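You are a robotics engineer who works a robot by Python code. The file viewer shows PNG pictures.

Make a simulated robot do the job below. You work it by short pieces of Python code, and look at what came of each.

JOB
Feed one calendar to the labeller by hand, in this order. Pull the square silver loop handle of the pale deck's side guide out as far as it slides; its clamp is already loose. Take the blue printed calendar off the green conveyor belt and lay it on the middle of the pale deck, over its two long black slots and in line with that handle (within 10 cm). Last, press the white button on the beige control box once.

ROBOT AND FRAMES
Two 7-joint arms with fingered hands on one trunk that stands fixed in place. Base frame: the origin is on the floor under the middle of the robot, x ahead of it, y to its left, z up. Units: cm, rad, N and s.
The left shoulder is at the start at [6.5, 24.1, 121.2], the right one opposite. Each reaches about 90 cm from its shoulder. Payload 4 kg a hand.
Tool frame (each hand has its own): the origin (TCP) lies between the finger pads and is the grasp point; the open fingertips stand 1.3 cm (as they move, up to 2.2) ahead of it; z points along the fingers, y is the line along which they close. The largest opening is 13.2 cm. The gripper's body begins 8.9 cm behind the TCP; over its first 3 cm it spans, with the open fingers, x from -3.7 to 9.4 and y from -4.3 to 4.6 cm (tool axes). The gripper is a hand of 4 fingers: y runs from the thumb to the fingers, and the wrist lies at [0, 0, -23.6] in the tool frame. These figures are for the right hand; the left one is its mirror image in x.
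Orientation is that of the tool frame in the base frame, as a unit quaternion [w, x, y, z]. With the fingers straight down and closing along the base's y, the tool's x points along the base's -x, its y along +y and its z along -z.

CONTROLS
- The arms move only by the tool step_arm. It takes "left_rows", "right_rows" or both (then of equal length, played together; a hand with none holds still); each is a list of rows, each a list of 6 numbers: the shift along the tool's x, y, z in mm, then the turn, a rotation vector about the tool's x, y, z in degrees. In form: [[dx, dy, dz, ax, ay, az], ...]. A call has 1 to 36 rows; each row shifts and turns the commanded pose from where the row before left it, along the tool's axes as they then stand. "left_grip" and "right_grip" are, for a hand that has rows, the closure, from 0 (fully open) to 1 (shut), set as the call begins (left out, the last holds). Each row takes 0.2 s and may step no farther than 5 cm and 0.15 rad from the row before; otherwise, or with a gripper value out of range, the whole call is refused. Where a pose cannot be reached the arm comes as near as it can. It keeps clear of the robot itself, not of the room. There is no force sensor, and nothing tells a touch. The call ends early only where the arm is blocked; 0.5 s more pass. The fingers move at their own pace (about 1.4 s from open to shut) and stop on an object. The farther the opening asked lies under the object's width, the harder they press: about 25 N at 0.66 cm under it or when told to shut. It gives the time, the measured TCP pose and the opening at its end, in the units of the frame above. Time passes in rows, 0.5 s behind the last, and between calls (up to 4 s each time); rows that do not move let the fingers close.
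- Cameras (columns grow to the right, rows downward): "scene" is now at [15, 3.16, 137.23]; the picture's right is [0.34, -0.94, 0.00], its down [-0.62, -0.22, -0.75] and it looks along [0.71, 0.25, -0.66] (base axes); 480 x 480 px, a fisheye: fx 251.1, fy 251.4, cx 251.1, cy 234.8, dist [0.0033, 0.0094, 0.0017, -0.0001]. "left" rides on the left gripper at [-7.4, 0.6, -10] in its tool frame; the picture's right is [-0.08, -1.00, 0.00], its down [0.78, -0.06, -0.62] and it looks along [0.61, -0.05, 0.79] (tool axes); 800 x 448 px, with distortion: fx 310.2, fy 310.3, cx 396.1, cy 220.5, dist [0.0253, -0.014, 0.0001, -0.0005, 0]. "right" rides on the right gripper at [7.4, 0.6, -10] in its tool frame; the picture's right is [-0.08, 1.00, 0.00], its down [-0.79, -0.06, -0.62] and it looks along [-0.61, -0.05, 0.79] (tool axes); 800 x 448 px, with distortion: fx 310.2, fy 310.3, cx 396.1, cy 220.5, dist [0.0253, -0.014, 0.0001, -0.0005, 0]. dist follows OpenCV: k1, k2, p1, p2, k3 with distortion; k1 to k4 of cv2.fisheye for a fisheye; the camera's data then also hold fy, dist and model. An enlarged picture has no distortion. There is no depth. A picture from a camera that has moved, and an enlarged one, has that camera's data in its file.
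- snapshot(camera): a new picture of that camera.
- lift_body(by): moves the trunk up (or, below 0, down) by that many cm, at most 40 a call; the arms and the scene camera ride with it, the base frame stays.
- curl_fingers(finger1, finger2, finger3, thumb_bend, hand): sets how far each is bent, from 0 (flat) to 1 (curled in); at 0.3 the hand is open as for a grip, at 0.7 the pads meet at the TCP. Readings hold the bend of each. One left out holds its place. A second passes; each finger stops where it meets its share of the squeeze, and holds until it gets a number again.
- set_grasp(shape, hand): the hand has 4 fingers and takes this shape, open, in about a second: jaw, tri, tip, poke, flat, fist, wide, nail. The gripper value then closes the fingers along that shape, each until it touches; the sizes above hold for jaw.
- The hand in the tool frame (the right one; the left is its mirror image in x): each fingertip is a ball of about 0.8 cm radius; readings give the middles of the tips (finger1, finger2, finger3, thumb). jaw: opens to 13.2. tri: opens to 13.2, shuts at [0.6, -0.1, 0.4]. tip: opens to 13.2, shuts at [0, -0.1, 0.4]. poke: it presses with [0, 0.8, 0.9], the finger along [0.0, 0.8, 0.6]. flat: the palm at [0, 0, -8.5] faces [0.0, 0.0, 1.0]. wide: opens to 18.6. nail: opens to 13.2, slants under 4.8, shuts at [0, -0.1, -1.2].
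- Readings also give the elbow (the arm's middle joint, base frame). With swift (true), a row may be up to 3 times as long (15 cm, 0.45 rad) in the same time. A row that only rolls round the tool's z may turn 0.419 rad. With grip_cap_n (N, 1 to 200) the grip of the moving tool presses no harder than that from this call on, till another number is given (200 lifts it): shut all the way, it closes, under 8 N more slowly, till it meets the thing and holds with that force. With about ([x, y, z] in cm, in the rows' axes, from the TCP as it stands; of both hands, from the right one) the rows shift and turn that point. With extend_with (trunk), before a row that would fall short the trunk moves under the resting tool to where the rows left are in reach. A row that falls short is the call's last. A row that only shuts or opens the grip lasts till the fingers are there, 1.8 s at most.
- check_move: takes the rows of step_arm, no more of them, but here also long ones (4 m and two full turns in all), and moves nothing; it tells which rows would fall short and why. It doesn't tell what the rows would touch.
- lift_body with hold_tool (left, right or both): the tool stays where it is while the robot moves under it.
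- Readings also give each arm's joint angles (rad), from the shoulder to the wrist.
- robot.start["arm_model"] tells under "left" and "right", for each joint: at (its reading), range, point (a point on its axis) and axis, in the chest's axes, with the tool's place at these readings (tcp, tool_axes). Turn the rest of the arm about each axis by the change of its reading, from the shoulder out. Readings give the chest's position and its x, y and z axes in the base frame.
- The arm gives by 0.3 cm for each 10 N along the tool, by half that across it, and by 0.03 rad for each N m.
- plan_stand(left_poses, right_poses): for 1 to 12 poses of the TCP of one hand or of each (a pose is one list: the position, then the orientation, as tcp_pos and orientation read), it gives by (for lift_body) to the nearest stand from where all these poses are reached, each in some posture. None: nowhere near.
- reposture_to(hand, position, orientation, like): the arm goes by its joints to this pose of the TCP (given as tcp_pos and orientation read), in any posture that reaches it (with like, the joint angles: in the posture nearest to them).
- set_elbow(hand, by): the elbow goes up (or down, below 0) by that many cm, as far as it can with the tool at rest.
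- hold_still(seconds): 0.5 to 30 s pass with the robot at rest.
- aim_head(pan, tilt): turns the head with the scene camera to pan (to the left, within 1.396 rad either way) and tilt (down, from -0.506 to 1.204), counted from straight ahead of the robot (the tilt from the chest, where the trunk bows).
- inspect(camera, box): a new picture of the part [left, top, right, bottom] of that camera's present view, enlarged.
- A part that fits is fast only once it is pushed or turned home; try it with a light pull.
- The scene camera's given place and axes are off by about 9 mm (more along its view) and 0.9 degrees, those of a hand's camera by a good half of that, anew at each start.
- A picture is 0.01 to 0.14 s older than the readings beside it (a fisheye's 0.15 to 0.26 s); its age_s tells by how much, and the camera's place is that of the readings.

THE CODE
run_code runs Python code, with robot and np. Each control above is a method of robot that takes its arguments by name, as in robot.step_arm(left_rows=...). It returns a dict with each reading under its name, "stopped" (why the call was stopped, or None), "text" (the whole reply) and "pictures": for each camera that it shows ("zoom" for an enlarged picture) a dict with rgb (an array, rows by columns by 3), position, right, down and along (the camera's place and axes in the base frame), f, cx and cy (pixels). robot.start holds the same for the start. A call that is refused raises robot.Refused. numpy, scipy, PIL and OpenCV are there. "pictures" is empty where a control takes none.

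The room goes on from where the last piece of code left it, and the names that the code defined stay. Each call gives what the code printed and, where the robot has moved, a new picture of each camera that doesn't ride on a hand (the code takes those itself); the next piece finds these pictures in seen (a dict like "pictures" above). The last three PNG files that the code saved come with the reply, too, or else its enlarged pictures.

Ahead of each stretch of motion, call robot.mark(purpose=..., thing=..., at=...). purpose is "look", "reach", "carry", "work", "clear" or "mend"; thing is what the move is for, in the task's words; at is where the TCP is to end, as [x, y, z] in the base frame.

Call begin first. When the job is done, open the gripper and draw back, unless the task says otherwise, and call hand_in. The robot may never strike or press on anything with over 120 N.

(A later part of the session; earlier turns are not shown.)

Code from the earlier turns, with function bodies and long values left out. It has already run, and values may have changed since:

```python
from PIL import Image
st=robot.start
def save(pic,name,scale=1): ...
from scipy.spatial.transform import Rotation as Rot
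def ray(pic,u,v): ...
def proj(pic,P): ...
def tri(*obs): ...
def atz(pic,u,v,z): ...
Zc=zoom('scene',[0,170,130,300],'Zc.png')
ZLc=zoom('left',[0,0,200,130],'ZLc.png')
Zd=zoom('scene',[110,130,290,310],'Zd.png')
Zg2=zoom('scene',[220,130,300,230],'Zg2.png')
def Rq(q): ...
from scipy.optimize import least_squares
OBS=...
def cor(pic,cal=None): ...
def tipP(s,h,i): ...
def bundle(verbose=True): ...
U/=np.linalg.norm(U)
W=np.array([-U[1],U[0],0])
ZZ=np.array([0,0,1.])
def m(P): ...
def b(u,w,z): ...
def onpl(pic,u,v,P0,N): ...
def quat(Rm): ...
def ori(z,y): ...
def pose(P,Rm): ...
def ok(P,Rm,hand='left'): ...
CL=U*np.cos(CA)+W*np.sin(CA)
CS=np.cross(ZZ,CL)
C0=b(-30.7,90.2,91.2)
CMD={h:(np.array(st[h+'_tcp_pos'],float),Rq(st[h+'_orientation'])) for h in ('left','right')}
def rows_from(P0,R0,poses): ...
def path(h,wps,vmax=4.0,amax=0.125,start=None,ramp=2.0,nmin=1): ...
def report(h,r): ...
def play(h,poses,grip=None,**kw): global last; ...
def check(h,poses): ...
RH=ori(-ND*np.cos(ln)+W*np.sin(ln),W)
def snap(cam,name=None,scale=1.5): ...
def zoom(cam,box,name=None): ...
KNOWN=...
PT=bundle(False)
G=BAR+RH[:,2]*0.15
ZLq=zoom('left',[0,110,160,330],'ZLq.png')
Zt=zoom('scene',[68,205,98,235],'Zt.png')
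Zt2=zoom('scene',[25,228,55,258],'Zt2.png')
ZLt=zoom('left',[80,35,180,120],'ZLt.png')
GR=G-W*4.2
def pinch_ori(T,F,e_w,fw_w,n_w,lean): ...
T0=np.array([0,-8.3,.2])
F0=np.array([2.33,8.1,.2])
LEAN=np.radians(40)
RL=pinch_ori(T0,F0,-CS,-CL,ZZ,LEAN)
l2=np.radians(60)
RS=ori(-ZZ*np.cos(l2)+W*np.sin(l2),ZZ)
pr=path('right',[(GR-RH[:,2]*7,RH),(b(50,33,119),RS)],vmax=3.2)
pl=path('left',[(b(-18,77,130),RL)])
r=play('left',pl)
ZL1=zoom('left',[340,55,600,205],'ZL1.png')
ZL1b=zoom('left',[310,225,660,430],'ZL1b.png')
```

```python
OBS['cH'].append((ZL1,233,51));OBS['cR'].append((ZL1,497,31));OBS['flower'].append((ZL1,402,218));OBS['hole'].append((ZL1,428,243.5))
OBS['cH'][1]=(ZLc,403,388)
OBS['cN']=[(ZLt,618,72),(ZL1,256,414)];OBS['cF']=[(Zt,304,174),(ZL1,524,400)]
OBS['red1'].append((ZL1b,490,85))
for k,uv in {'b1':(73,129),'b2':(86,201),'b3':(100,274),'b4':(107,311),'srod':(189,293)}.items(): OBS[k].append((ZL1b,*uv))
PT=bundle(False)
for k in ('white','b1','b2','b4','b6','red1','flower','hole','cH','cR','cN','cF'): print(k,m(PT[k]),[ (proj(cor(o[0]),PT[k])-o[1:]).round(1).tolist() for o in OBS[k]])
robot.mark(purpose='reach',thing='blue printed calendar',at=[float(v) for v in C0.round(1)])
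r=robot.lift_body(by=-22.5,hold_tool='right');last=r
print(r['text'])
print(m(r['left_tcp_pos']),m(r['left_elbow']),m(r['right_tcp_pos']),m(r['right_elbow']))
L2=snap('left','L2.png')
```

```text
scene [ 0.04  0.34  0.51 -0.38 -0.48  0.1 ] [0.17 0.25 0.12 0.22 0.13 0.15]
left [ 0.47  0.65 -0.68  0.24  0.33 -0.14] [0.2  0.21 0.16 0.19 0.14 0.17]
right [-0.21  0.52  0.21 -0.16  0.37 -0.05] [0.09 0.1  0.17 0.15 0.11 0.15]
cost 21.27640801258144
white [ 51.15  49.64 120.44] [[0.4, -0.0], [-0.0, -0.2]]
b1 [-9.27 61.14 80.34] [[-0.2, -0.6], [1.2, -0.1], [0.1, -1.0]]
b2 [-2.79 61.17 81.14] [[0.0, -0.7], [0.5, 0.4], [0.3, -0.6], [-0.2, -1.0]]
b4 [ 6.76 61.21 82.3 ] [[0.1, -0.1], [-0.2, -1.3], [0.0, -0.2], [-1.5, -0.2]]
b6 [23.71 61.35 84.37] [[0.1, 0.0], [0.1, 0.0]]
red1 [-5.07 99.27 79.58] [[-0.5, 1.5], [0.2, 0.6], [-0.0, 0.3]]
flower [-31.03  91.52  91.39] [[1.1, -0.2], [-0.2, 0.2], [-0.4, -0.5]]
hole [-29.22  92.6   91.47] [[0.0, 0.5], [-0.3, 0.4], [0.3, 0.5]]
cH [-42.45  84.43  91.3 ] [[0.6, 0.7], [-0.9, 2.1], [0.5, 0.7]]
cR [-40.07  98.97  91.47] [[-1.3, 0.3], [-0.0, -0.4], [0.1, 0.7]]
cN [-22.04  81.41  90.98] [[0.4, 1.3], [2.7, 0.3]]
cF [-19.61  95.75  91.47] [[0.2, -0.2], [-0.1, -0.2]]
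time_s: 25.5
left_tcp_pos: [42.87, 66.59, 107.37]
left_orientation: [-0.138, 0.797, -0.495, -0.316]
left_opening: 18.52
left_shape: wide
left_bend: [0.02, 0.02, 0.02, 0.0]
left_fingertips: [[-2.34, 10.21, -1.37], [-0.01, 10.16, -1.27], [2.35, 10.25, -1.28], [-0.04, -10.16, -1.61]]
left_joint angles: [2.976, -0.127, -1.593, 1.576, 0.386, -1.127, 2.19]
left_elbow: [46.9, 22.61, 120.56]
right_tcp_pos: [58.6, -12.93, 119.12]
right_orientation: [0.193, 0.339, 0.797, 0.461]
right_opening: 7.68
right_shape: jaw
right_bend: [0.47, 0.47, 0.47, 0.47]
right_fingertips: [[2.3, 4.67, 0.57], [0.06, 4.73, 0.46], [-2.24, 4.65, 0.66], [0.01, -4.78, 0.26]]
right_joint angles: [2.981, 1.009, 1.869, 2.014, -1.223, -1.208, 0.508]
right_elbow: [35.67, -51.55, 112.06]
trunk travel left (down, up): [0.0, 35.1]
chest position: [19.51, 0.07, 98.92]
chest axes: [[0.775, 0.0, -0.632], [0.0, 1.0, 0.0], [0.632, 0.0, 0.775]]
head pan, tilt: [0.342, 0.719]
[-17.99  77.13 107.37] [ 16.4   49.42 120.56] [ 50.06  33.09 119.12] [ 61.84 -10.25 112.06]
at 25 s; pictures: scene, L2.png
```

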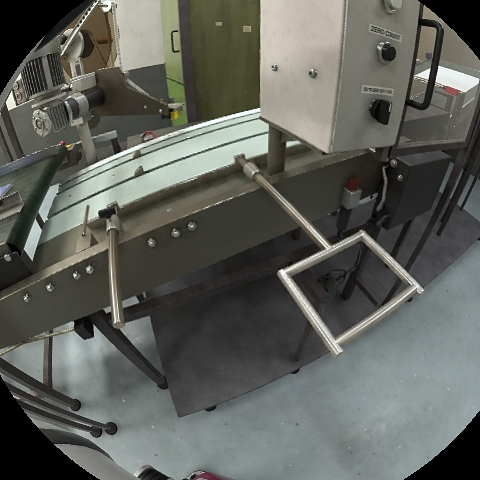

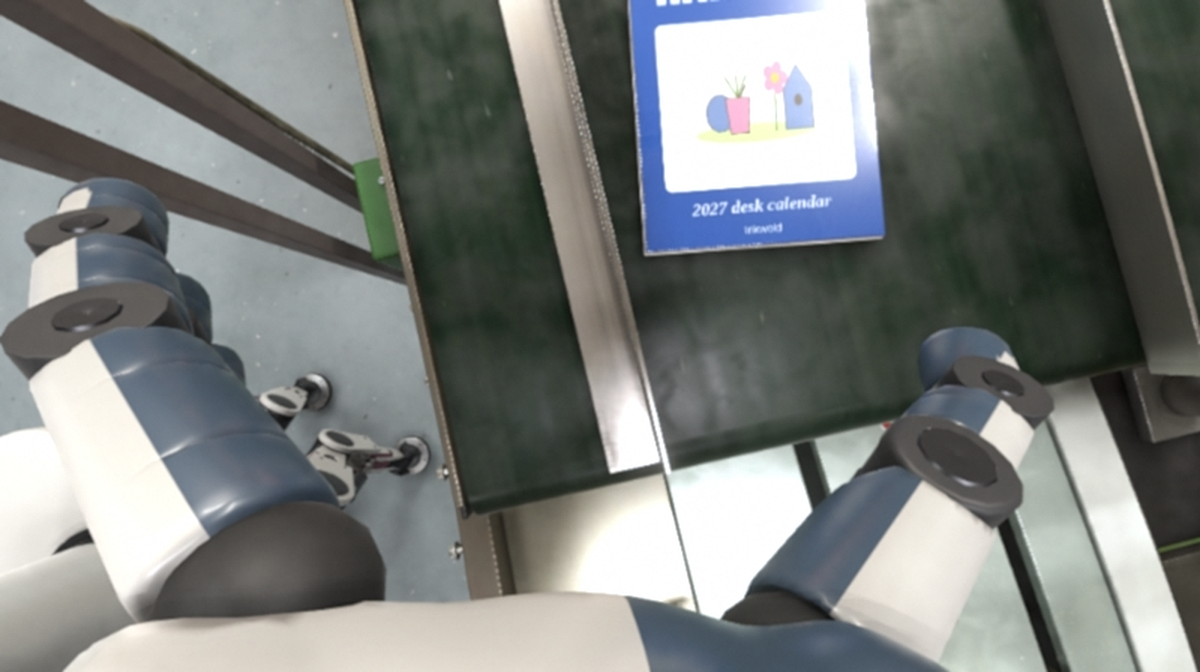

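```python
CMD['left']=(np.array(last['left_tcp_pos'],float),Rq(last['left_orientation']))
print(np.degrees(Rot.from_matrix(RL.T@CMD['left'][1]).as_rotvec()))
ZL2=zoom('left',[350,0,690,190],'ZL2.png')
ZS6=zoom('scene',[10,130,290,330],'ZS6.png')
robot.mark(purpose='look',thing='blue printed calendar',at=[float(v) for v in last['left_tcp_pos']])
r=robot.aim_head(pan=1.05,tilt=-0.1);last=r;s3=r
S3=snap('scene','S3.png',2.5)
print(S3['position'],S3['along'])
```

```text
[-0.03194843 -0.35881006  0.18907847]
[ 32.     8.65 120.22] [0.4954 0.8628 0.1005]
at 27 s; pictures: scene, ZL2.png, ZS6.png, S3.png
```

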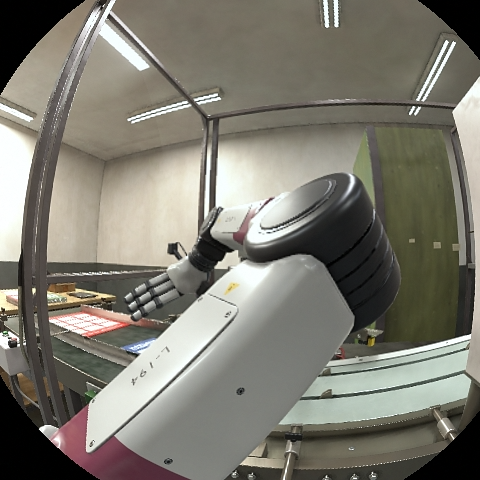

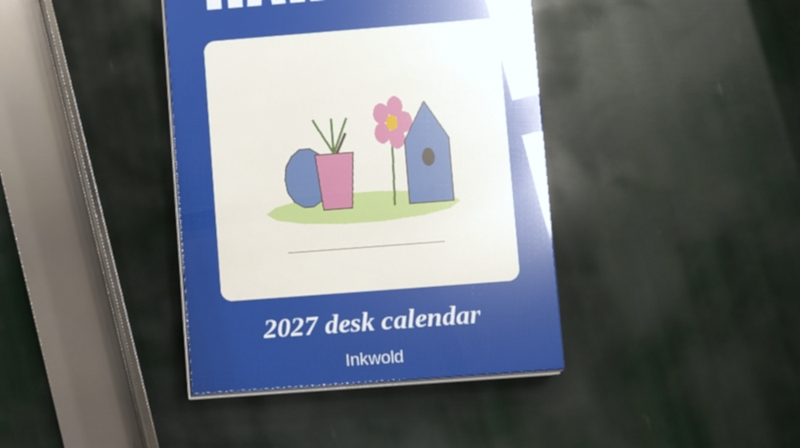

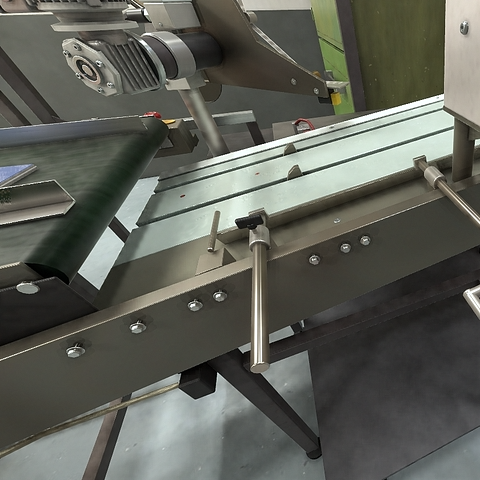

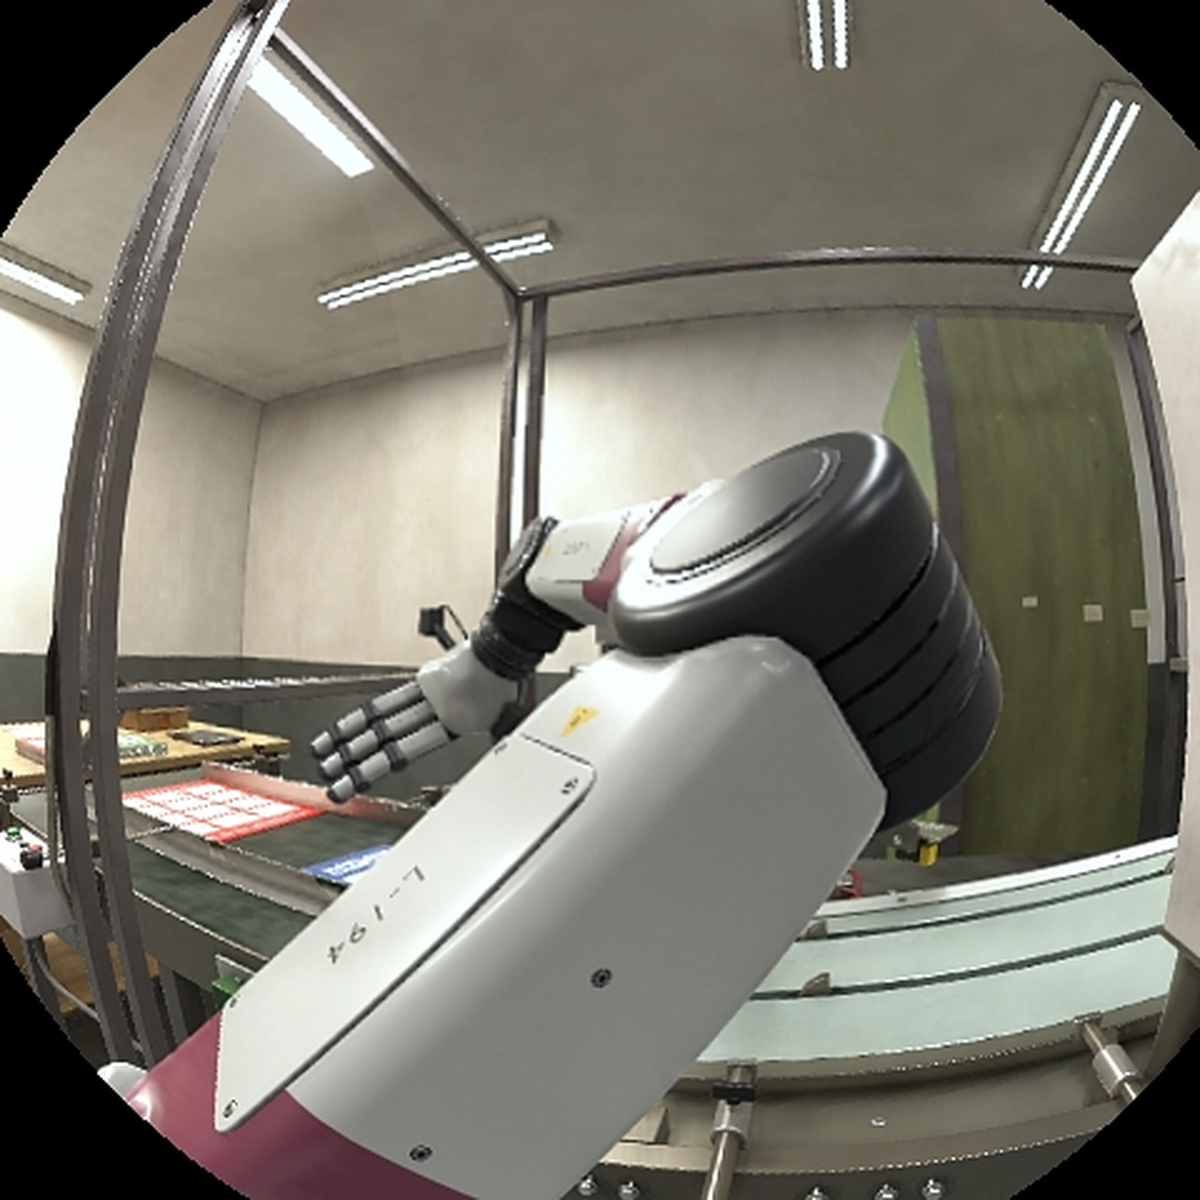

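```python
OBS['flower'].append((ZL2,391.5,122.5));OBS['hole'].append((ZL2,428.5,157));OBS['cN'].append((ZL2,191.5,394));OBS['cF'].append((ZL2,564,369))
for k,uv in {'b1':(74,352),'b2':(137,328),'b3':(195,306),'b4':(220,296),'b5':(315,260),'b6':(346,248),'b7':(366,241),'big':(28,288),'srod':(211,250),'red1':(177,194),'screw':(337,220)}.items(): OBS[k].append((ZS6,*uv))
OBS['red2']=[(Zd,189,214),(ZS6,254,173)]
SAMEZ=[(['s1','s2'],0.1),(['cH','cR','cN','cF','flower','hole'],0.15)]
PT=bundle(False)
for k in ('white','b1','b2','b4','b6','b7','screw','red1','red2','flower','hole','cH','cR','cN','cF'): print(k,m(PT[k]),[ (proj(cor(o[0]),PT[k])-o[1:]).round(1).tolist() for o in OBS[k]])
c4=np.array([PT[k] for k in ('cH','cR','cF','cN')]);print(np.linalg.norm(c4-np.roll(c4,1,0),axis=1),m(c4.mean(0)))
AM=st['arm_model']
def fk(h,q,s):
    A=AM[h];Rm=np.eye(3);t=np.zeros(3);pts=[]
    for i in range(7):
        a=np.array(A['axis'][i],float);a/=np.linalg.norm(a);p0=np.array(A['point'][i])
        pts.append(Rm@p0+t)
        Ri=Rot.from_rotvec(a*(q[i]-A['at'][i])).as_matrix()
        t=t+Rm@(p0-Ri@p0);Rm=Rm@Ri
    C=np.array(s['chest axes']).T;c0=np.array(s['chest position'])
    return C@(Rm@np.array(A['tcp'])+t)+c0, C@Rm@np.array(A['tool_axes']).T, [C@p+c0 for p in pts]
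P_,R_,pp=fk('left',last['left_joint angles'],last);print(P_,last['left_tcp_pos'],np.degrees(Rot.from_matrix(R_.T@Rq(last['left_orientation'])).magnitude()),[m(x).tolist() for x in pp])
def ik(h,P,Rm,q0,s,wq=0.3):
    rg=np.array(AM[h]['range'])
    q0=np.clip(q0,rg[:,0]+1e-3,rg[:,1]-1e-3)
    def f(q):
        a,B,_=fk(h,q,s);return np.r_[(a-P)*3,Rot.from_matrix(B.T@Rm).as_rotvec()*100,(q-q0)*wq]
    so=least_squares(f,q0,bounds=(rg[:,0],rg[:,1]));return so.x,np.linalg.norm(so.fun[:6])
```

```text
scene [-0.06  0.32  0.41 -0.46 -0.39 -0.03] [0.15 0.14 0.1  0.11 0.12 0.1 ]
left [ 0.4   0.41 -0.7   0.11  0.42 -0.21] [0.12 0.11 0.13 0.1  0.1  0.14]
right [-0.23  0.51  0.17 -0.25  0.38 -0.18] [0.09 0.09 0.18 0.14 0.11 0.12]
cost 30.164687181297474
white [ 51.19  49.69 120.47] [[0.5, 0.0], [0.1, -0.2]]
b1 [-9.32 61.14 80.03] [[0.4, -0.4], [1.5, -0.0], [0.4, -1.3], [-0.3, -0.1]]
b2 [-2.82 61.19 80.85] [[0.5, -0.6], [0.7, 0.4], [0.5, -0.6], [0.4, -1.4], [-0.6, 0.0]]
b4 [ 6.77 61.24 82.1 ] [[0.4, -0.4], [0.1, -1.2], [-0.1, -0.2], [-1.0, -0.6], [-0.4, 0.1]]
b6 [23.75 61.44 84.15] [[0.1, -0.2], [0.1, -0.0], [0.0, 0.1]]
b7 [26.75 61.83 84.13] [[0.6, 0.1], [0.3, 0.1], [-0.2, 0.2]]
screw [23.85 70.79 82.97] [[0.8, 0.2], [0.3, 0.3], [0.4, -0.3], [0.1, 0.2]]
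red1 [-5.14 99.35 79.48] [[-0.9, 0.6], [1.2, 0.9], [-0.5, 0.5], [4.3, 1.4]]
red2 [10.31 98.06 82.31] [[-0.4, 0.8], [0.4, -1.0]]
flower [-31.2   91.63  91.06] [[1.4, -0.2], [-0.4, -0.4], [0.2, 0.5], [-1.2, -0.9]]
hole [-29.42  92.73  91.1 ] [[0.2, 0.8], [-0.5, -0.1], [0.8, 1.1], [-0.8, -0.4]]
cH [-42.65  84.46  91.04] [[0.1, 0.5], [-0.9, 2.4], [0.8, 1.4]]
cR [-40.37  99.12  91.08] [[-2.0, 0.7], [-0.2, -0.4], [0.1, 1.1]]
cN [-22.08  81.35  91.01] [[0.0, 4.7], [1.8, 2.0], [0.5, -0.2]]
cF [-19.78  95.94  91.11] [[0.4, 0.3], [0.2, -0.3], [-0.1, 0.0]]
[20.80690645 14.83409443 20.83504557 14.76125949] [-31.22  90.22  91.06]
[ 42.78304048  66.46564716 107.38790516] [42.84, 66.54, 107.41] 0.18991414364878087 [[2.38, 26.94, 97.61], [-2.72, 31.88, 97.61], [3.54, 36.48, 104.36], [16.19, 49.48, 120.41], [11.32, 58.4, 123.37], [-2.91, 74.44, 125.44], [-6.41, 75.03, 121.24]]
at 27 s; pictures: none, as the robot has not moved
```

```python
C0=c4.mean(0)
CL=(PT['cN']+PT['cF']-PT['cH']-PT['cR']);CL[2]=0;CL/=np.linalg.norm(CL);CS=np.cross(ZZ,CL);print(m(CL))
for z,top,bot in ((ZL2,(191.5,393.5),(188.5,400)),(ZL2,(564,369),(560,375))):
    P=onpl(z,*top,C0,ZZ); dv=proj(cor(z),P-ZZ)-proj(cor(z),P); print('thick',(np.array(bot)-top)@dv/(dv@dv),dv)
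U3=PT['b6']-PT['b1'];U3/=np.linalg.norm(U3);U3=U*np.sqrt(1-U3[2]**2)+ZZ*U3[2];ND=np.cross(U3,W);print(np.degrees(np.arcsin(U3[2])))
D0=b(10.3,98.2,82.1)
def deck(u,w): return b(u,w,D0[2]+(u-10.3)*U3[2]/(U3@U))
T0=np.array([0,-8.5,-0.1]);F0=np.array([2.33,8.1,.1]);MID=(T0+F0)/2
def segdist(a,b_,c):
    a,b_,c=a[:2],b_[:2],c[:2];t=np.clip((c-a)@(b_-a)/((b_-a)@(b_-a)),0,1);return np.linalg.norm(a+t*(b_-a)-c)
print('box back corner',m(onpl(Zg2,331,255,b(43.7,0,0),U)),m(onpl(ZS6,443,108,b(43.7,0,0),U)))
for ld in (35,40,45):
    LEAN=np.radians(ld)
    Rg=pinch_ori(T0,F0,-CS,-CL,ZZ,LEAN);Pg=C0+ZZ*0.2-Rg@MID
    qg,e=ik('left',Pg,Rg,np.array(last['left_joint angles']),last);pp=fk('left',qg,last)[2]
    print(ld,'grasp',qg.round(2),round(e,2),m(pp[3]),m(pp[5]))
    for psi in (0,15,30):
        fw=W*np.cos(np.radians(psi))+U3*np.sin(np.radians(psi))
        Rp_=pinch_ori(T0,F0,np.cross(ND,fw),fw,ND,LEAN)
        for u in (37,40.6):
            Pp=deck(u,98.2)+ND*0.85-Rp_@MID
            q,e=ik('left',Pp,Rp_,qg,last);pp=fk('left',q,last)[2]
            print('   ',psi,u,q.round(2),round(e,2),'reach',np.linalg.norm(pp[5]-pp[1]).round(1),m(pp[3]),m(pp[5]),'box',round(segdist(pp[3],pp[5],b(43.7,73,0)),1))
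```

```text
[ 0.99 -0.15  0.  ]
thick 1.3259582292295538 [-1.85277934  5.05237123]
thick 0.3907253701644728 [-14.18168049   5.9416104 ]
7.098429248508144
box back corner [43.7  70.73 99.06] [43.7  71.13 98.32]
35 grasp [ 2.81  0.52 -1.43  1.03  0.49 -1.05  2.28] 0.0 [  0.18  62.97 112.16] [-18.74  88.56 111.3 ]
    0 37 [ 2.48  0.01 -1.    0.36  0.76 -1.    1.98] 0.0 reach 66.0 [ 18.61  58.24 103.72] [ 34.66  85.61 106.19] box 14.2
    0 40.6 [ 2.43  0.04 -1.03  0.18  0.73 -1.06  2.1 ] 4.78 reach 66.3 [ 17.97  59.07 102.05] [ 37.08  84.19 106.15] box 12.0
    15 37 [ 2.62 -0.01 -0.75  0.65  0.75 -0.79  1.54] 0.0 reach 64.5 [ 18.82  56.81 107.68] [ 31.42  85.98 105.79] box 16.4
    15 40.6 [ 2.44  0.09 -0.97  0.19  0.84 -1.    1.77] 0.61 reach 66.3 [ 16.84  59.89 102.07] [ 34.88  85.79 106.17] box 14.5
    30 37 [ 2.69  0.09 -0.53  0.72  0.74 -0.72  1.15] 0.0 reach 63.9 [ 16.34  58.   109.5 ] [ 28.38  87.18 105.41] box 19.6
    30 40.6 [ 2.54  0.07 -0.74  0.42  0.87 -0.87  1.3 ] 0.0 reach 65.8 [ 17.28  58.96 104.92] [ 31.98  87.18 105.86] box 16.9
40 grasp [ 2.76  0.47 -1.45  1.09  0.48 -0.98  2.3 ] 0.0 [  2.3   63.06 111.38] [-17.06  88.3  110.13]
    0 37 [ 2.55 -0.1  -0.94  0.64  0.7  -0.8   1.94] 0.0 reach 64.6 [ 21.31  55.1  105.98] [ 34.81  83.91 105.02] box 12.7
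    0 40.6 [ 2.41  0.02 -1.1   0.19  0.74 -1.01  2.15] 1.29 reach 66.3 [ 18.5   58.72 101.64] [ 38.08  83.54 105.34] box 10.9
    15 37 [ 2.7  -0.03 -0.62  0.83  0.64 -0.58  1.52] 0.0 reach 62.8 [ 19.19  55.35 110.09] [ 31.13  84.34 104.57] box 15.9
    15 40.6 [ 2.57 -0.06 -0.8   0.6   0.75 -0.73  1.63] 0.0 reach 64.9 [ 20.3   55.99 106.29] [ 34.73  84.34 105.02] box 13.1
    30 37 [ 2.78  0.14 -0.31  0.89  0.51 -0.48  1.16] 0.0 reach 62.2 [ 14.52  57.88 112.23] [ 27.69  85.71 104.14] box 19.9
    30 40.6 [ 2.67  0.04 -0.51  0.7   0.72 -0.61  1.2 ] 0.0 reach 64.1 [ 17.67  57.26 108.88] [ 31.29  85.71 104.59] box 16.7
45 grasp [ 2.7   0.42 -1.46  1.15  0.48 -0.91  2.33] 0.0 [  4.27  63.15 110.28] [-15.48  88.06 108.81]
    0 37 [ 2.58 -0.17 -0.9   0.79  0.65 -0.65  1.95] 0.0 reach 63.3 [ 22.77  53.1  106.93] [ 34.97  82.32 103.72] box 11.6
    0 40.6 [ 2.47 -0.12 -1.06  0.49  0.69 -0.82  2.1 ] 0.0 reach 65.5 [ 21.97  55.17 103.5 ] [ 38.57  82.32 104.17] box 9.2
    15 37 [ 2.76 -0.03 -0.49  0.97  0.46 -0.39  1.59] 0.0 reach 61.3 [ 18.76  54.69 111.93] [ 30.89  82.8  103.21] box 15.6
    15 40.6 [ 2.64 -0.1  -0.67  0.78  0.63 -0.52  1.63] 0.0 reach 63.4 [ 21.02  54.36 108.47] [ 34.49  82.8  103.66] box 12.5
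    30 37 [ 2.85  0.22 -0.12  1.02  0.2  -0.28  1.3 ] 0.0 reach 60.5 [ 12.1   58.47 113.73] [ 27.06  84.33 102.73] box 20.1
    30 40.6 [ 2.76  0.11 -0.25  0.87  0.43 -0.38  1.26] 0.0 reach 62.4 [ 15.79  57.43 111.45] [ 30.66  84.33 103.18] box 16.9
at 27 s; pictures: none, as the robot has not moved
```

```python
o1,d1=ray(cor(ZL2),51,0);o2,d2=ray(cor(ZL2),158,448);n=np.cross(d1,d2)
for uv in ((10,321),(200,274),(434,218)): print('rail top',m(onpl(Zc,*uv,o1,n)))
LEAN=np.radians(41)
T0=np.array([0,-9.0,-0.6]);F0=np.array([2.33,9.0,-.4]);MID=(T0+F0)/2
Rg=pinch_ori(T0,F0,-CS,-CL,ZZ,LEAN)
Ppre=C0+ZZ*5.2-Rg@MID
via=CMD['left'][0]*0.35+Ppre*0.65+ZZ*2.0
pl=path('left',[(via,Rg),(Ppre,Rg)],vmax=3.0)
for P,Rm in pl: print(m(P+Rm@F0))
rc=check('left',pl)
if 'every row' in rc['text']:
    robot.mark(purpose='reach',thing='blue printed calendar',at=[float(v) for v in C0.round(1)])
    r=play('left',pl,grip=0.13);s4=r
    print(r['left_fingertips'],r['left_joint angles'],m(r['left_elbow']),r['chest position'])
    for i in range(4): print(m(tipP(r,'left',i)))
    L3=snap('left','L3.png')
    ZS7=zoom('scene',[80,290,200,390],'ZS7.png')
```

```text
rail top [-54.84  78.84  93.59]
rail top [-36.91  79.11  93.68]
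rail top [-9.21 79.55 93.48]
[-18.99  68.31 106.82]
[-20.46  69.73 106.21]
[-22.39  71.6  105.34]
[-24.27  73.42 104.35]
[-26.09  75.16 103.18]
[-27.83  76.81 101.76]
[-29.47  78.35 100.08]
[-31.05  79.82  98.22]
[-32.21  80.89  96.75]
[-32.59  81.25  96.26]
every row is in reach
left fingertips at the last pose, as now bent (base frame): [[33.3, 81.8, 100.1], [34.1, 80.3, 98.6], [34.9, 78.7, 97.1], [51.8, 90.4, 97.0]]
left t 29.5 stopped None m [-32.4   90.42  96.82] err(m) [-0.02 -0.12  0.18] rot err(tool,deg) [ 0.06  0.09 -0.14] open 16.0 bend [0.16, 0.16, 0.16, 0.05]
[[-2.34, 8.88, -0.37], [-0.01, 8.87, -0.33], [2.33, 8.83, -0.38], [0.05, -8.97, -0.63]] [2.677, 0.475, -1.674, 1.012, 0.731, -1.136, 2.187] [  2.55  63.43 110.03] [19.44, 0.02, 98.9]
[-35.96  82.35  99.42]
[-34.3   81.81  97.88]
[-32.57  81.29  96.39]
[-29.83  99.03  96.46]
at 30 s; pictures: scene, L3.png, ZS7.png
```

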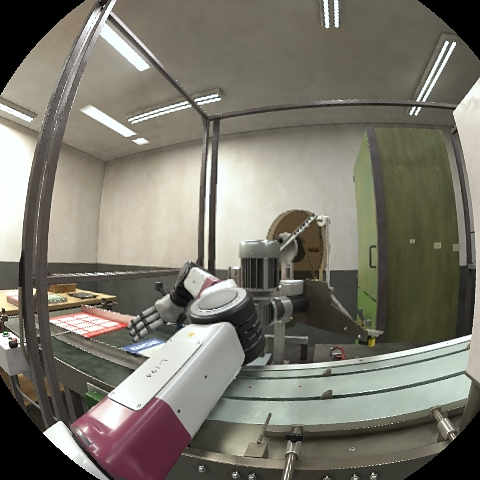

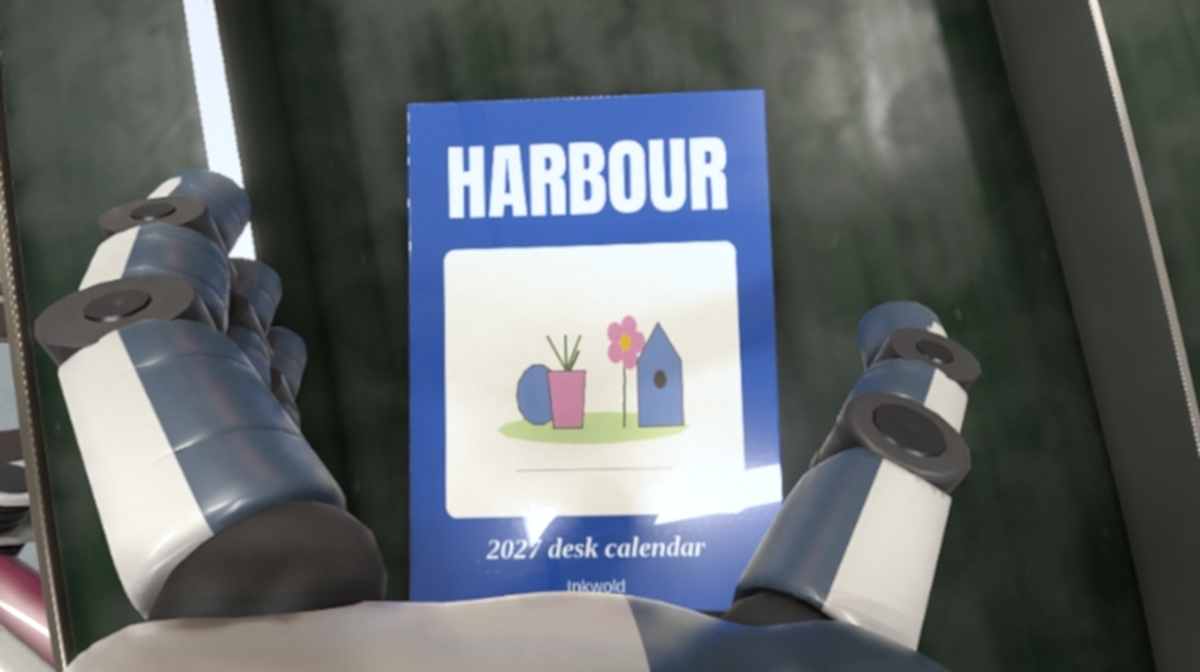

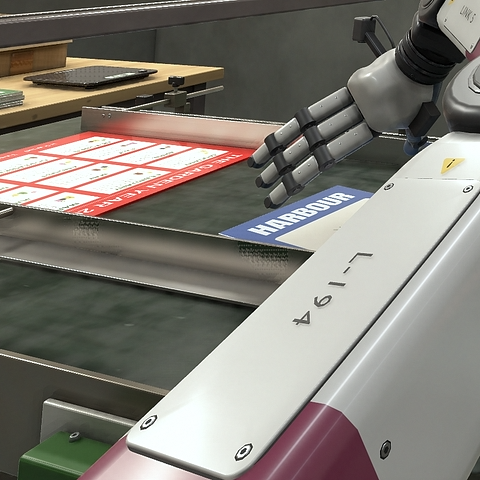

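```python
ZL3=zoom('left',[240,40,560,300],'ZL3.png')
ZL3a=zoom('left',[80,100,240,290],'ZL3a.png')
ZL3b=zoom('left',[540,180,660,280],'ZL3b.png')
print([proj(cor(ZL3a),tipP(s4,'left',i)).round(1) for i in range(3)],proj(cor(ZL3b),tipP(s4,'left',3)).round(1),ZL3a['f'],ZL3b['f'])
print([proj(cor(ZL3),PT[k]).round(1) for k in ('cH','cR','flower','hole')])
print([proj(cor(ZS7),PT[k]).round(1) for k in ('cH','cR')],[proj(cor(ZS7),tipP(s4,'left',i)).round(1) for i in range(3)])
```

```text
[array([348.9,  90.1]), array([409. , 219.5]), array([455.8, 325.3])] [390.  212.8] 737.3 1396.1
[array([177.9,  53.1]), array([587.5,  35.3]), array([427.1, 325.8]), array([467.6, 370.5])]
[array([221.1, 230.1]), array([338.3, 182.6])] [array([261. , 158.3]), array([269.5, 178.2]), array([279.1, 198.2])]
at 30 s; pictures: ZL3.png, ZL3a.png, ZL3b.png
```

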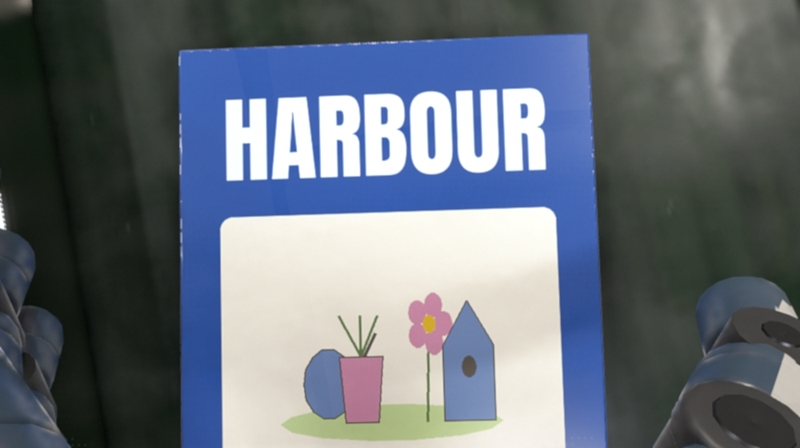

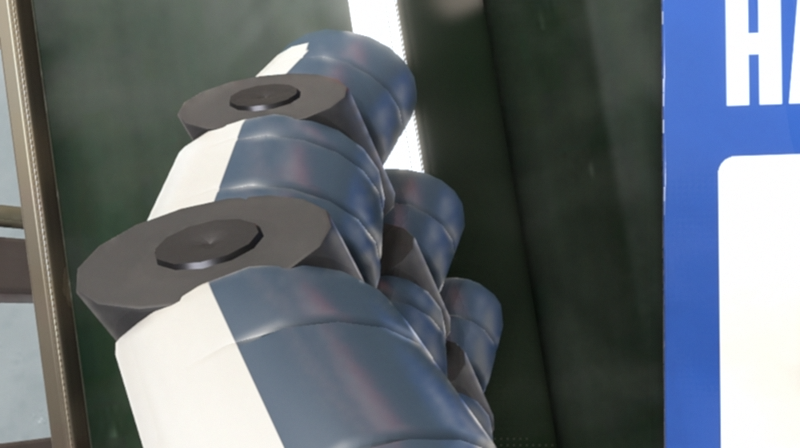

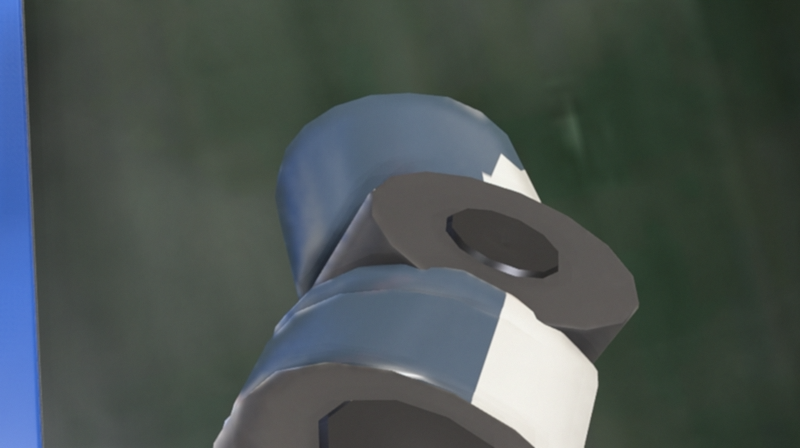

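```python
OBS['cH'].append((ZL3,179.5,50));OBS['cR'].append((ZL3,588,33.5));OBS['flower'].append((ZL3,429,324));OBS['hole'].append((ZL3,469,367))
OBS['cH'].append((ZS7,218,233));OBS['cR'].append((ZS7,337,185))
KNOWN+=[(ZL3a,455,323,tipP(s4,'left',2),5),(ZL3a,409,220,tipP(s4,'left',1),6),(ZL3b,402,205,tipP(s4,'left',3),12)]
PT=bundle(False)
for k in ('flower','hole','cH','cR','cN','cF'): print(k,m(PT[k]),[ (proj(cor(o[0]),PT[k])-o[1:]).round(1).tolist() for o in OBS[k]])
c4=np.array([PT[k] for k in ('cH','cR','cF','cN')]);print(np.linalg.norm(c4-np.roll(c4,1,0),axis=1),m(c4.mean(0)))
C0=c4.mean(0)
CL=(PT['cN']+PT['cF']-PT['cH']-PT['cR']);CL[2]=0;CL/=np.linalg.norm(CL);CS=np.cross(ZZ,CL);print(np.degrees(np.arctan2(CL@W,CL@U)))
def cc(P): d=np.array(P)-C0; return np.array([d@CL,d@CS,d[2]]).round(2)
for i in range(4): print(cc(tipP(s4,'left',i)))
print([cc(onpl(ZL3,*uv,C0,ZZ)).tolist() for uv in ((180,50),(588,33.5),(182,440),(607,440))])
# thickness from the side faces
for z,top,bot in ((Zt,(304,174),(316,185)),(Zt2,(102,297),(107,308)),(ZLt,(618,72),(635,71))):
    P=onpl(z,*top,C0,ZZ); dv=proj(cor(z),P-ZZ)-proj(cor(z),P); print(dv.round(1),np.array(bot)-top)
```

```text
scene [-0.03  0.37  0.45 -0.42 -0.42 -0.12] [0.13 0.14 0.08 0.1  0.09 0.07]
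left [ 0.34  0.45 -0.63  0.19  0.47 -0.22] [0.07 0.06 0.07 0.06 0.06 0.09]
right [-0.21  0.51  0.22 -0.27  0.4  -0.25] [0.08 0.09 0.17 0.13 0.1  0.1 ]
cost 32.913212475759
flower [-31.26  91.66  90.91] [[1.7, -0.2], [-0.5, -1.0], [0.2, 0.7], [-1.0, -0.8], [-0.3, -0.3]]
hole [-29.51  92.77  90.92] [[0.3, 1.2], [-0.5, -0.4], [0.6, 0.8], [-1.0, -0.8], [0.1, 0.2]]
cH [-42.82  84.46  90.83] [[-0.8, 1.4], [-0.7, 3.1], [0.1, 0.8], [0.3, 0.5], [0.8, -1.4]]
cR [-40.51  99.18  90.86] [[-1.9, 1.2], [-0.3, -0.6], [-0.3, 1.0], [0.0, 0.0], [0.0, -1.1]]
cN [-22.11  81.35  90.87] [[0.7, 4.4], [1.7, 2.2], [0.9, -0.5]]
cF [-19.82  95.96  90.97] [[1.3, 0.4], [0.2, -0.2], [-0.2, -0.3]]
[20.94020365 14.90365544 20.94517904 14.78873923] [-31.32  90.24  90.88]
-8.680027321241626
[-3.4  -8.49  8.54]
[-1.68 -8.78  6.99]
[ 0.11 -9.03  5.51]
[0.15 8.91 5.57]
[[-10.49, -7.42, 0.0], [-10.43, 7.44, 0.0], [3.72, -7.44, 0.0], [4.03, 7.44, 0.0]]
[11.5 18.5] [12 11]
[22.3 19.4] [ 5 11]
[18.1 -6. ] [17 -1]
at 30 s; pictures: none, as the robot has not moved
```

```python
ZB=C0[2]-0.63
T1=np.array([0.02,-8.14,-0.02]);F1=np.array([2.33,8.05,.12]);MID=(T1+F1)/2
e_w=-CS*16.35-ZZ*0.15;e_w/=np.linalg.norm(e_w);n_w=ZZ-e_w*(ZZ@e_w);n_w/=np.linalg.norm(n_w)
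Rg=pinch_ori(T1,F1,e_w,-CL,n_w,LEAN)
Pg=C0+CS*0.065+ZZ*(ZB+0.875-0.2-C0[2])-Rg@MID
print(cc(Pg+Rg@T1),cc(Pg+Rg@F1),[cc(Pg+Rg@np.array(t)).tolist() for t in s4['left_fingertips']])
# my own record of the commanded pose: keep the offset seen at rest out of it
pl=path('left',[(Pg,Rg)],vmax=1.3)
robot.mark(purpose='reach',thing='blue printed calendar',at=[float(v) for v in Pg.round(1)])
r=play('left',pl);s5=r
print(r['left_fingertips'])
for i in range(4): print(cc(tipP(r,'left',i)))
L4=snap('left','L4.png')
ZL4a=zoom('left',[140,170,260,290],'ZL4a.png')
ZL4b=zoom('left',[530,180,660,280],'ZL4b.png')
```

```text
[-0.    8.24  0.12] [-0.   -8.11 -0.03] [[-3.26, -8.3, 3.45], [-1.54, -8.61, 1.9], [0.25, -8.88, 0.42], [0.51, 9.06, 0.49]]
left t 31.0 stopped None m [-32.08  90.35  91.81] err(m) [ 0.05 -0.2   0.08] rot err(tool,deg) [ 0.01  0.5  -0.21] open 16.0 bend [0.16, 0.16, 0.16, 0.05]
[[-2.34, 8.88, -0.37], [-0.01, 8.87, -0.33], [2.33, 8.83, -0.38], [0.05, -8.97, -0.63]]
[-3.17 -8.5   3.49]
[-1.44 -8.8   1.96]
[ 0.36 -9.07  0.49]
[0.56 8.88 0.59]
at 31 s; pictures: scene, L4.png, ZL4a.png, ZL4b.png
```

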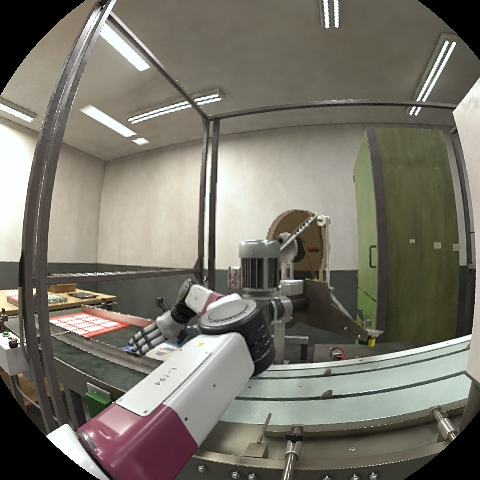

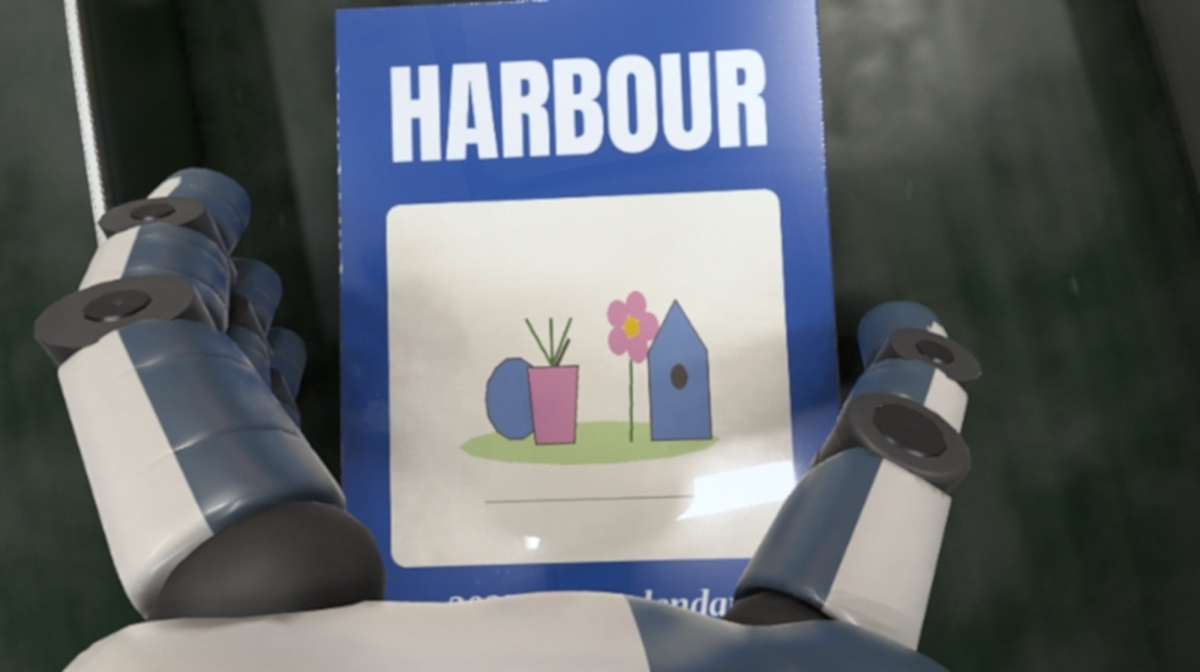

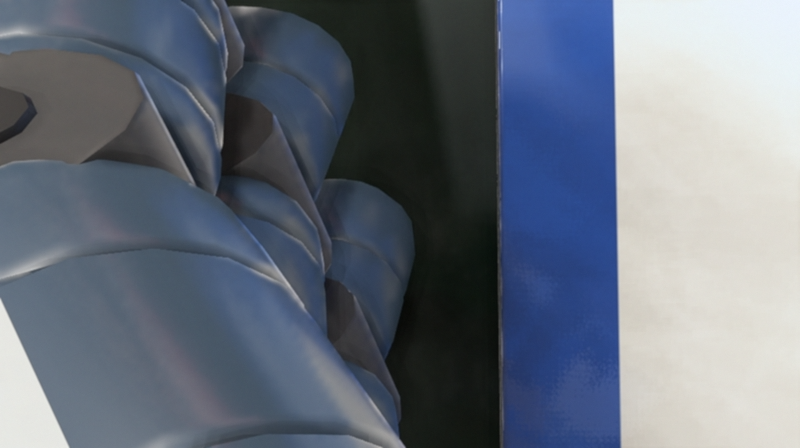

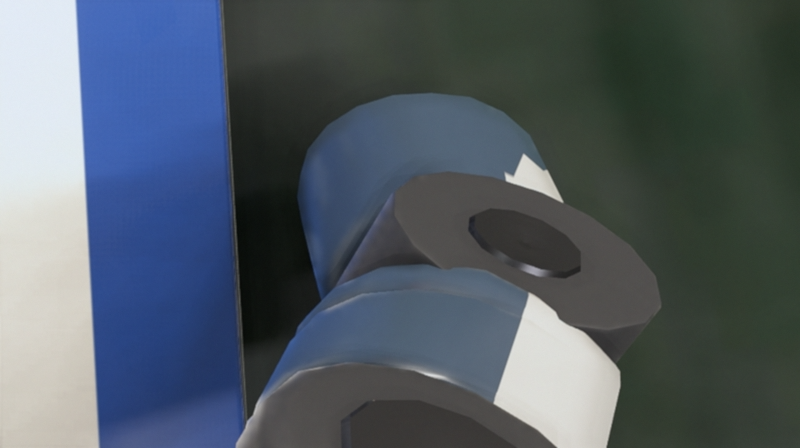

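```python
a=cc(onpl(ZL4a,501,224,C0,ZZ));b_=cc(onpl(ZL4b,231,224,C0,ZZ));print(a,b_,'width',b_[1]-a[1])
print(cc(onpl(L4,631/1.5,327/1.5,C0,ZZ)),cc(PT['flower']))
Pg2=Pg+CS*0.12-ZZ*0.1
robot.mark(purpose='reach',thing='blue printed calendar',at=[float(v) for v in Pg2.round(1)])
r=play('left',[(Pg2,Rg)]*3,grip=0.26,grip_cap_n=16);s6=r
print(r['left_fingertips'])
for i in range(4): print(cc(tipP(r,'left',i)))
L5=snap('left','L5.png')
ZL5a=zoom('left',[140,170,260,290],'ZL5a.png')
ZL5b=zoom('left',[530,180,660,280],'ZL5b.png')
```

```text
[ 0.25 -7.29  0.  ] [0.8 7.4 0. ] width 14.690000000000001
[0.04 1.45 0.  ] [-0.16  1.41  0.03]
left t 32.1 stopped None m [-32.    90.43  91.72] err(m) [ 0.11 -0.23  0.09] rot err(tool,deg) [ 0.01  0.5  -0.21] open 14.5 bend [0.27, 0.27, 0.24, 0.21]
[[-2.31, 7.84, 0.3], [0.04, 7.8, 0.33], [2.34, 8.14, 0.07], [0.06, -8.18, 0.03]]
[-3.41 -7.38  2.78]
[-1.66 -7.65  1.24]
[ 0.21 -8.29 -0.01]
[0.13 8.19 0.06]
at 32 s; pictures: scene, L5.png, ZL5a.png, ZL5b.png
```

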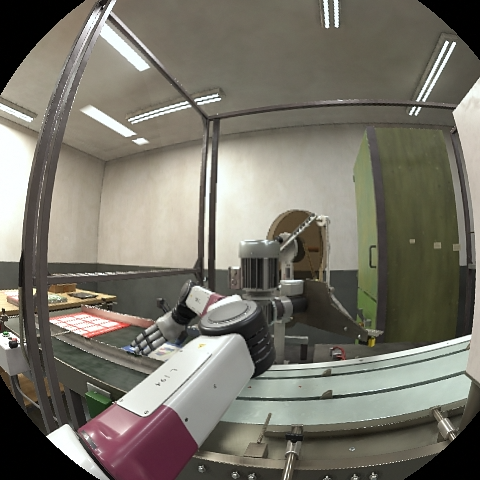

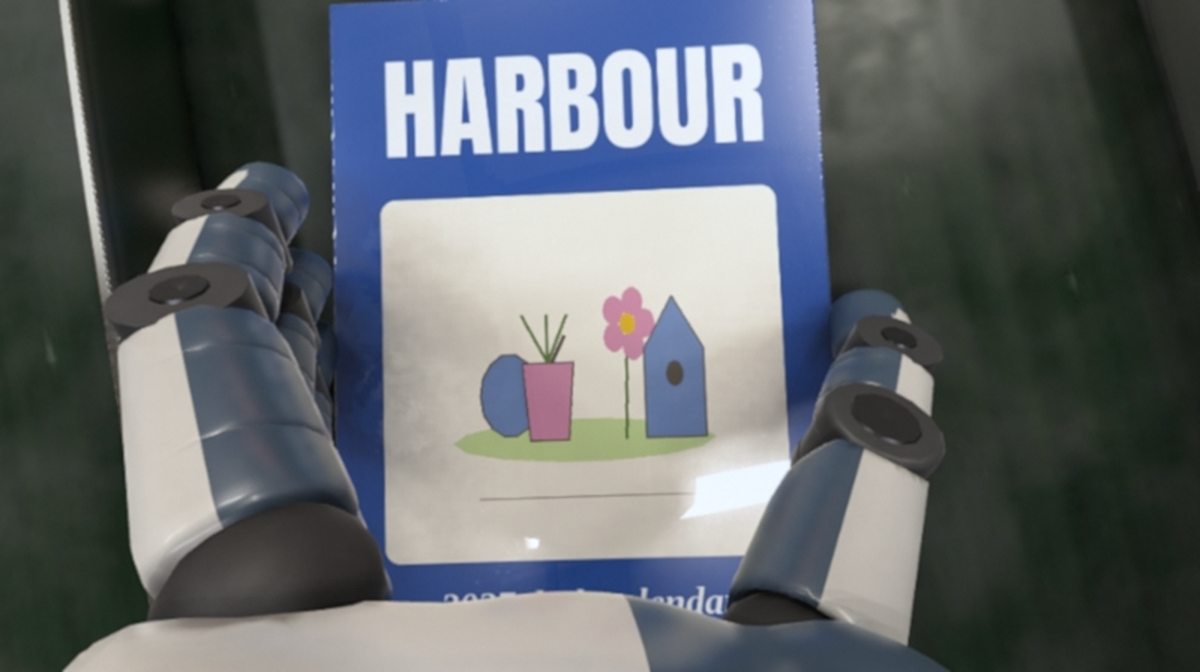

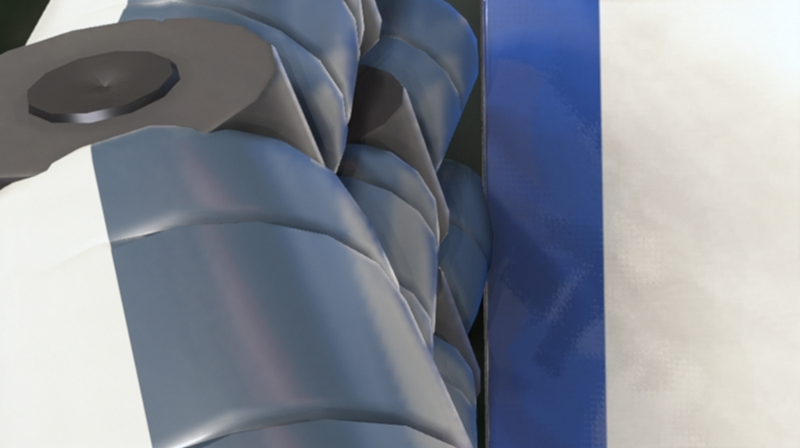

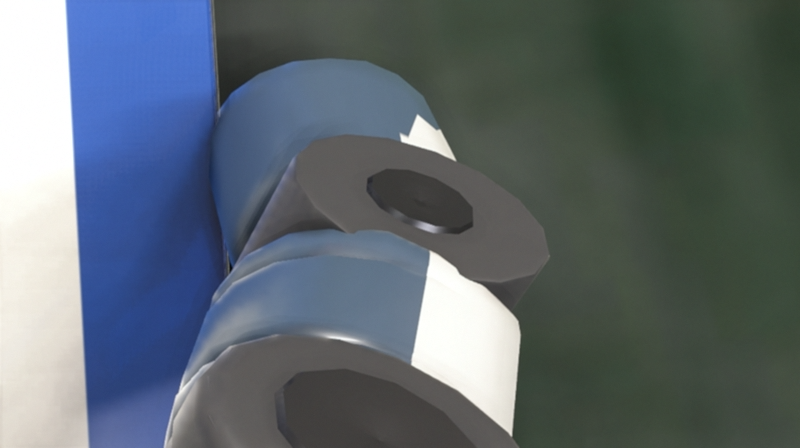

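```python
robot.mark(purpose='carry',thing='blue printed calendar',at=[float(v) for v in deck(39,98.2).round(1)])
r=play('left',[(Pg2,Rg)]*2+[(Pg2+ZZ*z,Rg) for z in (0.3,0.9,1.7,2.5,3.0)],grip=0.285);s7=r
print(r['left_fingertips'])
L6=snap('left','L6.png')
ZS8=zoom('scene',[105,310,195,385],'ZS8.png')
```

```text
left t 33.9 stopped None m [-32.19  90.39  94.57] err(m) [-0.08 -0.27 -0.06] rot err(tool,deg) [ 0.12  0.4  -0.19] open 13.19 bend [0.29, 0.29, 0.3, 0.28]
[[-2.29, 7.52, 0.51], [-0.01, 7.5, 0.48], [2.34, 7.32, 0.51], [-0.01, -7.62, 0.36]]
at 34 s; pictures: scene, L6.png, ZS8.png
```

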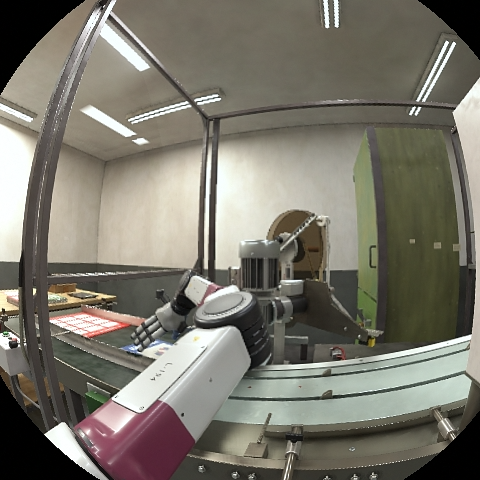

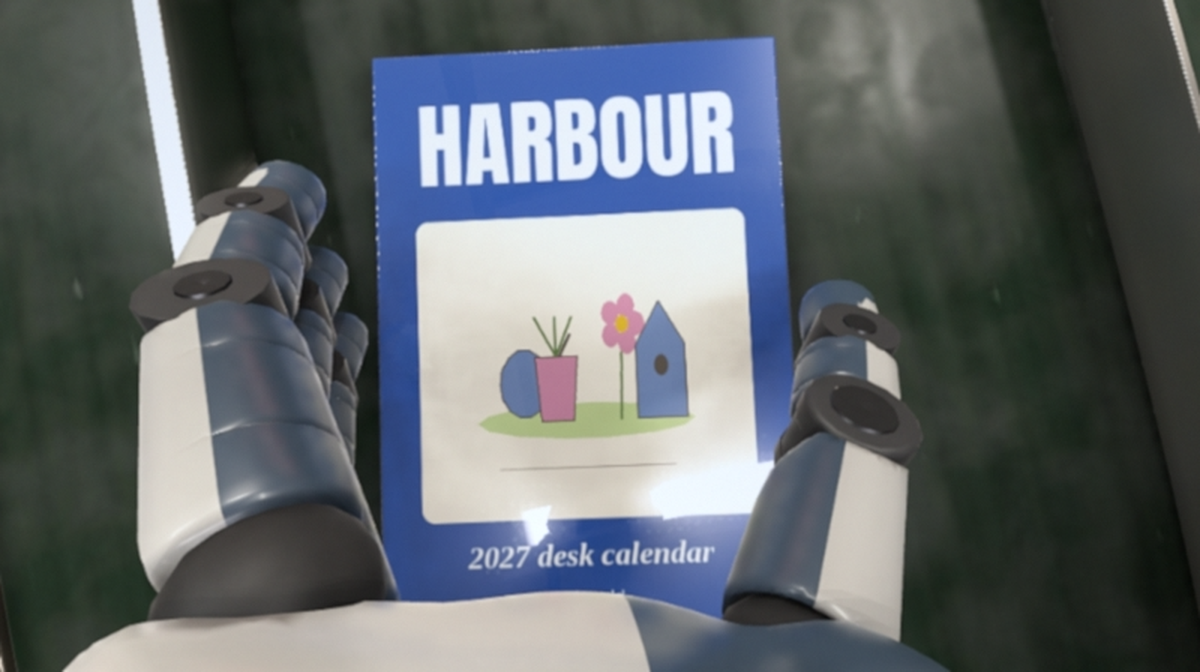

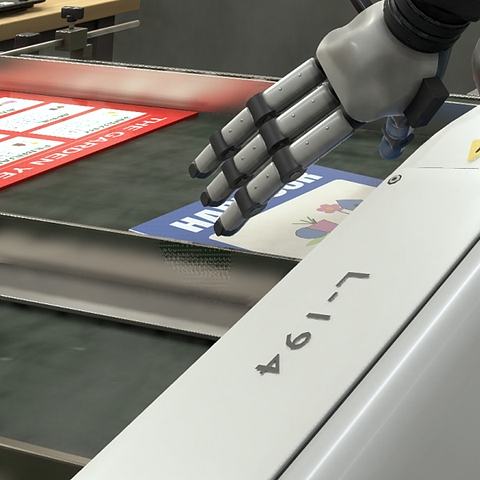

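```python
def crop(z,c,hw=40,hh=40,k=6):
    im=Image.fromarray(np.array(z['rgb']).astype('uint8')).crop((c[0]-hw,c[1]-hh,c[0]+hw,c[1]+hh));return im.resize((2*hw*k,2*hh*k),Image.BICUBIC)
ims=[crop(Zt,(300,190),30,30,7),crop(Zt2,(120,295),30,30,7),crop(ZLt,(615,72),30,30,7),crop(ZLt,(240,410),30,30,7),crop(ZL2,(200,390),30,30,7),crop(ZL2,(552,365),30,30,7)]
M=Image.new('RGB',(1260,840))
for i,im in enumerate(ims): M.paste(im,((i%3)*420,(i//3)*420))
M.save('edges.png')
ZL6=zoom('left',[220,10,560,400],'ZL6.png')
ims=[crop(ZL5a,(470,240),100,100,3),crop(ZL5b,(240,170),100,100,3)]
M=Image.new('RGB',(1200,600))
for i,im in enumerate(ims): M.paste(im,(i*600,0))
M.save('touch.png')
print([cc(onpl(L6,u/1.5,v/1.5,C0,ZZ)).tolist() for u,v in ((372,58),(774,37),(622,324))])
print([cc(onpl(L5,u/1.5,v/1.5,C0,ZZ)).tolist() for u,v in ((329,3),(627,323))])
```

```text
[[-10.46, -7.52, 0.0], [-10.46, 7.34, 0.0], [-0.19, 1.4, 0.0]]
[[-10.38, -7.33, 0.0], [-0.06, 1.53, 0.0]]
at 34 s; pictures: edges.png, ZL6.png, touch.png
```

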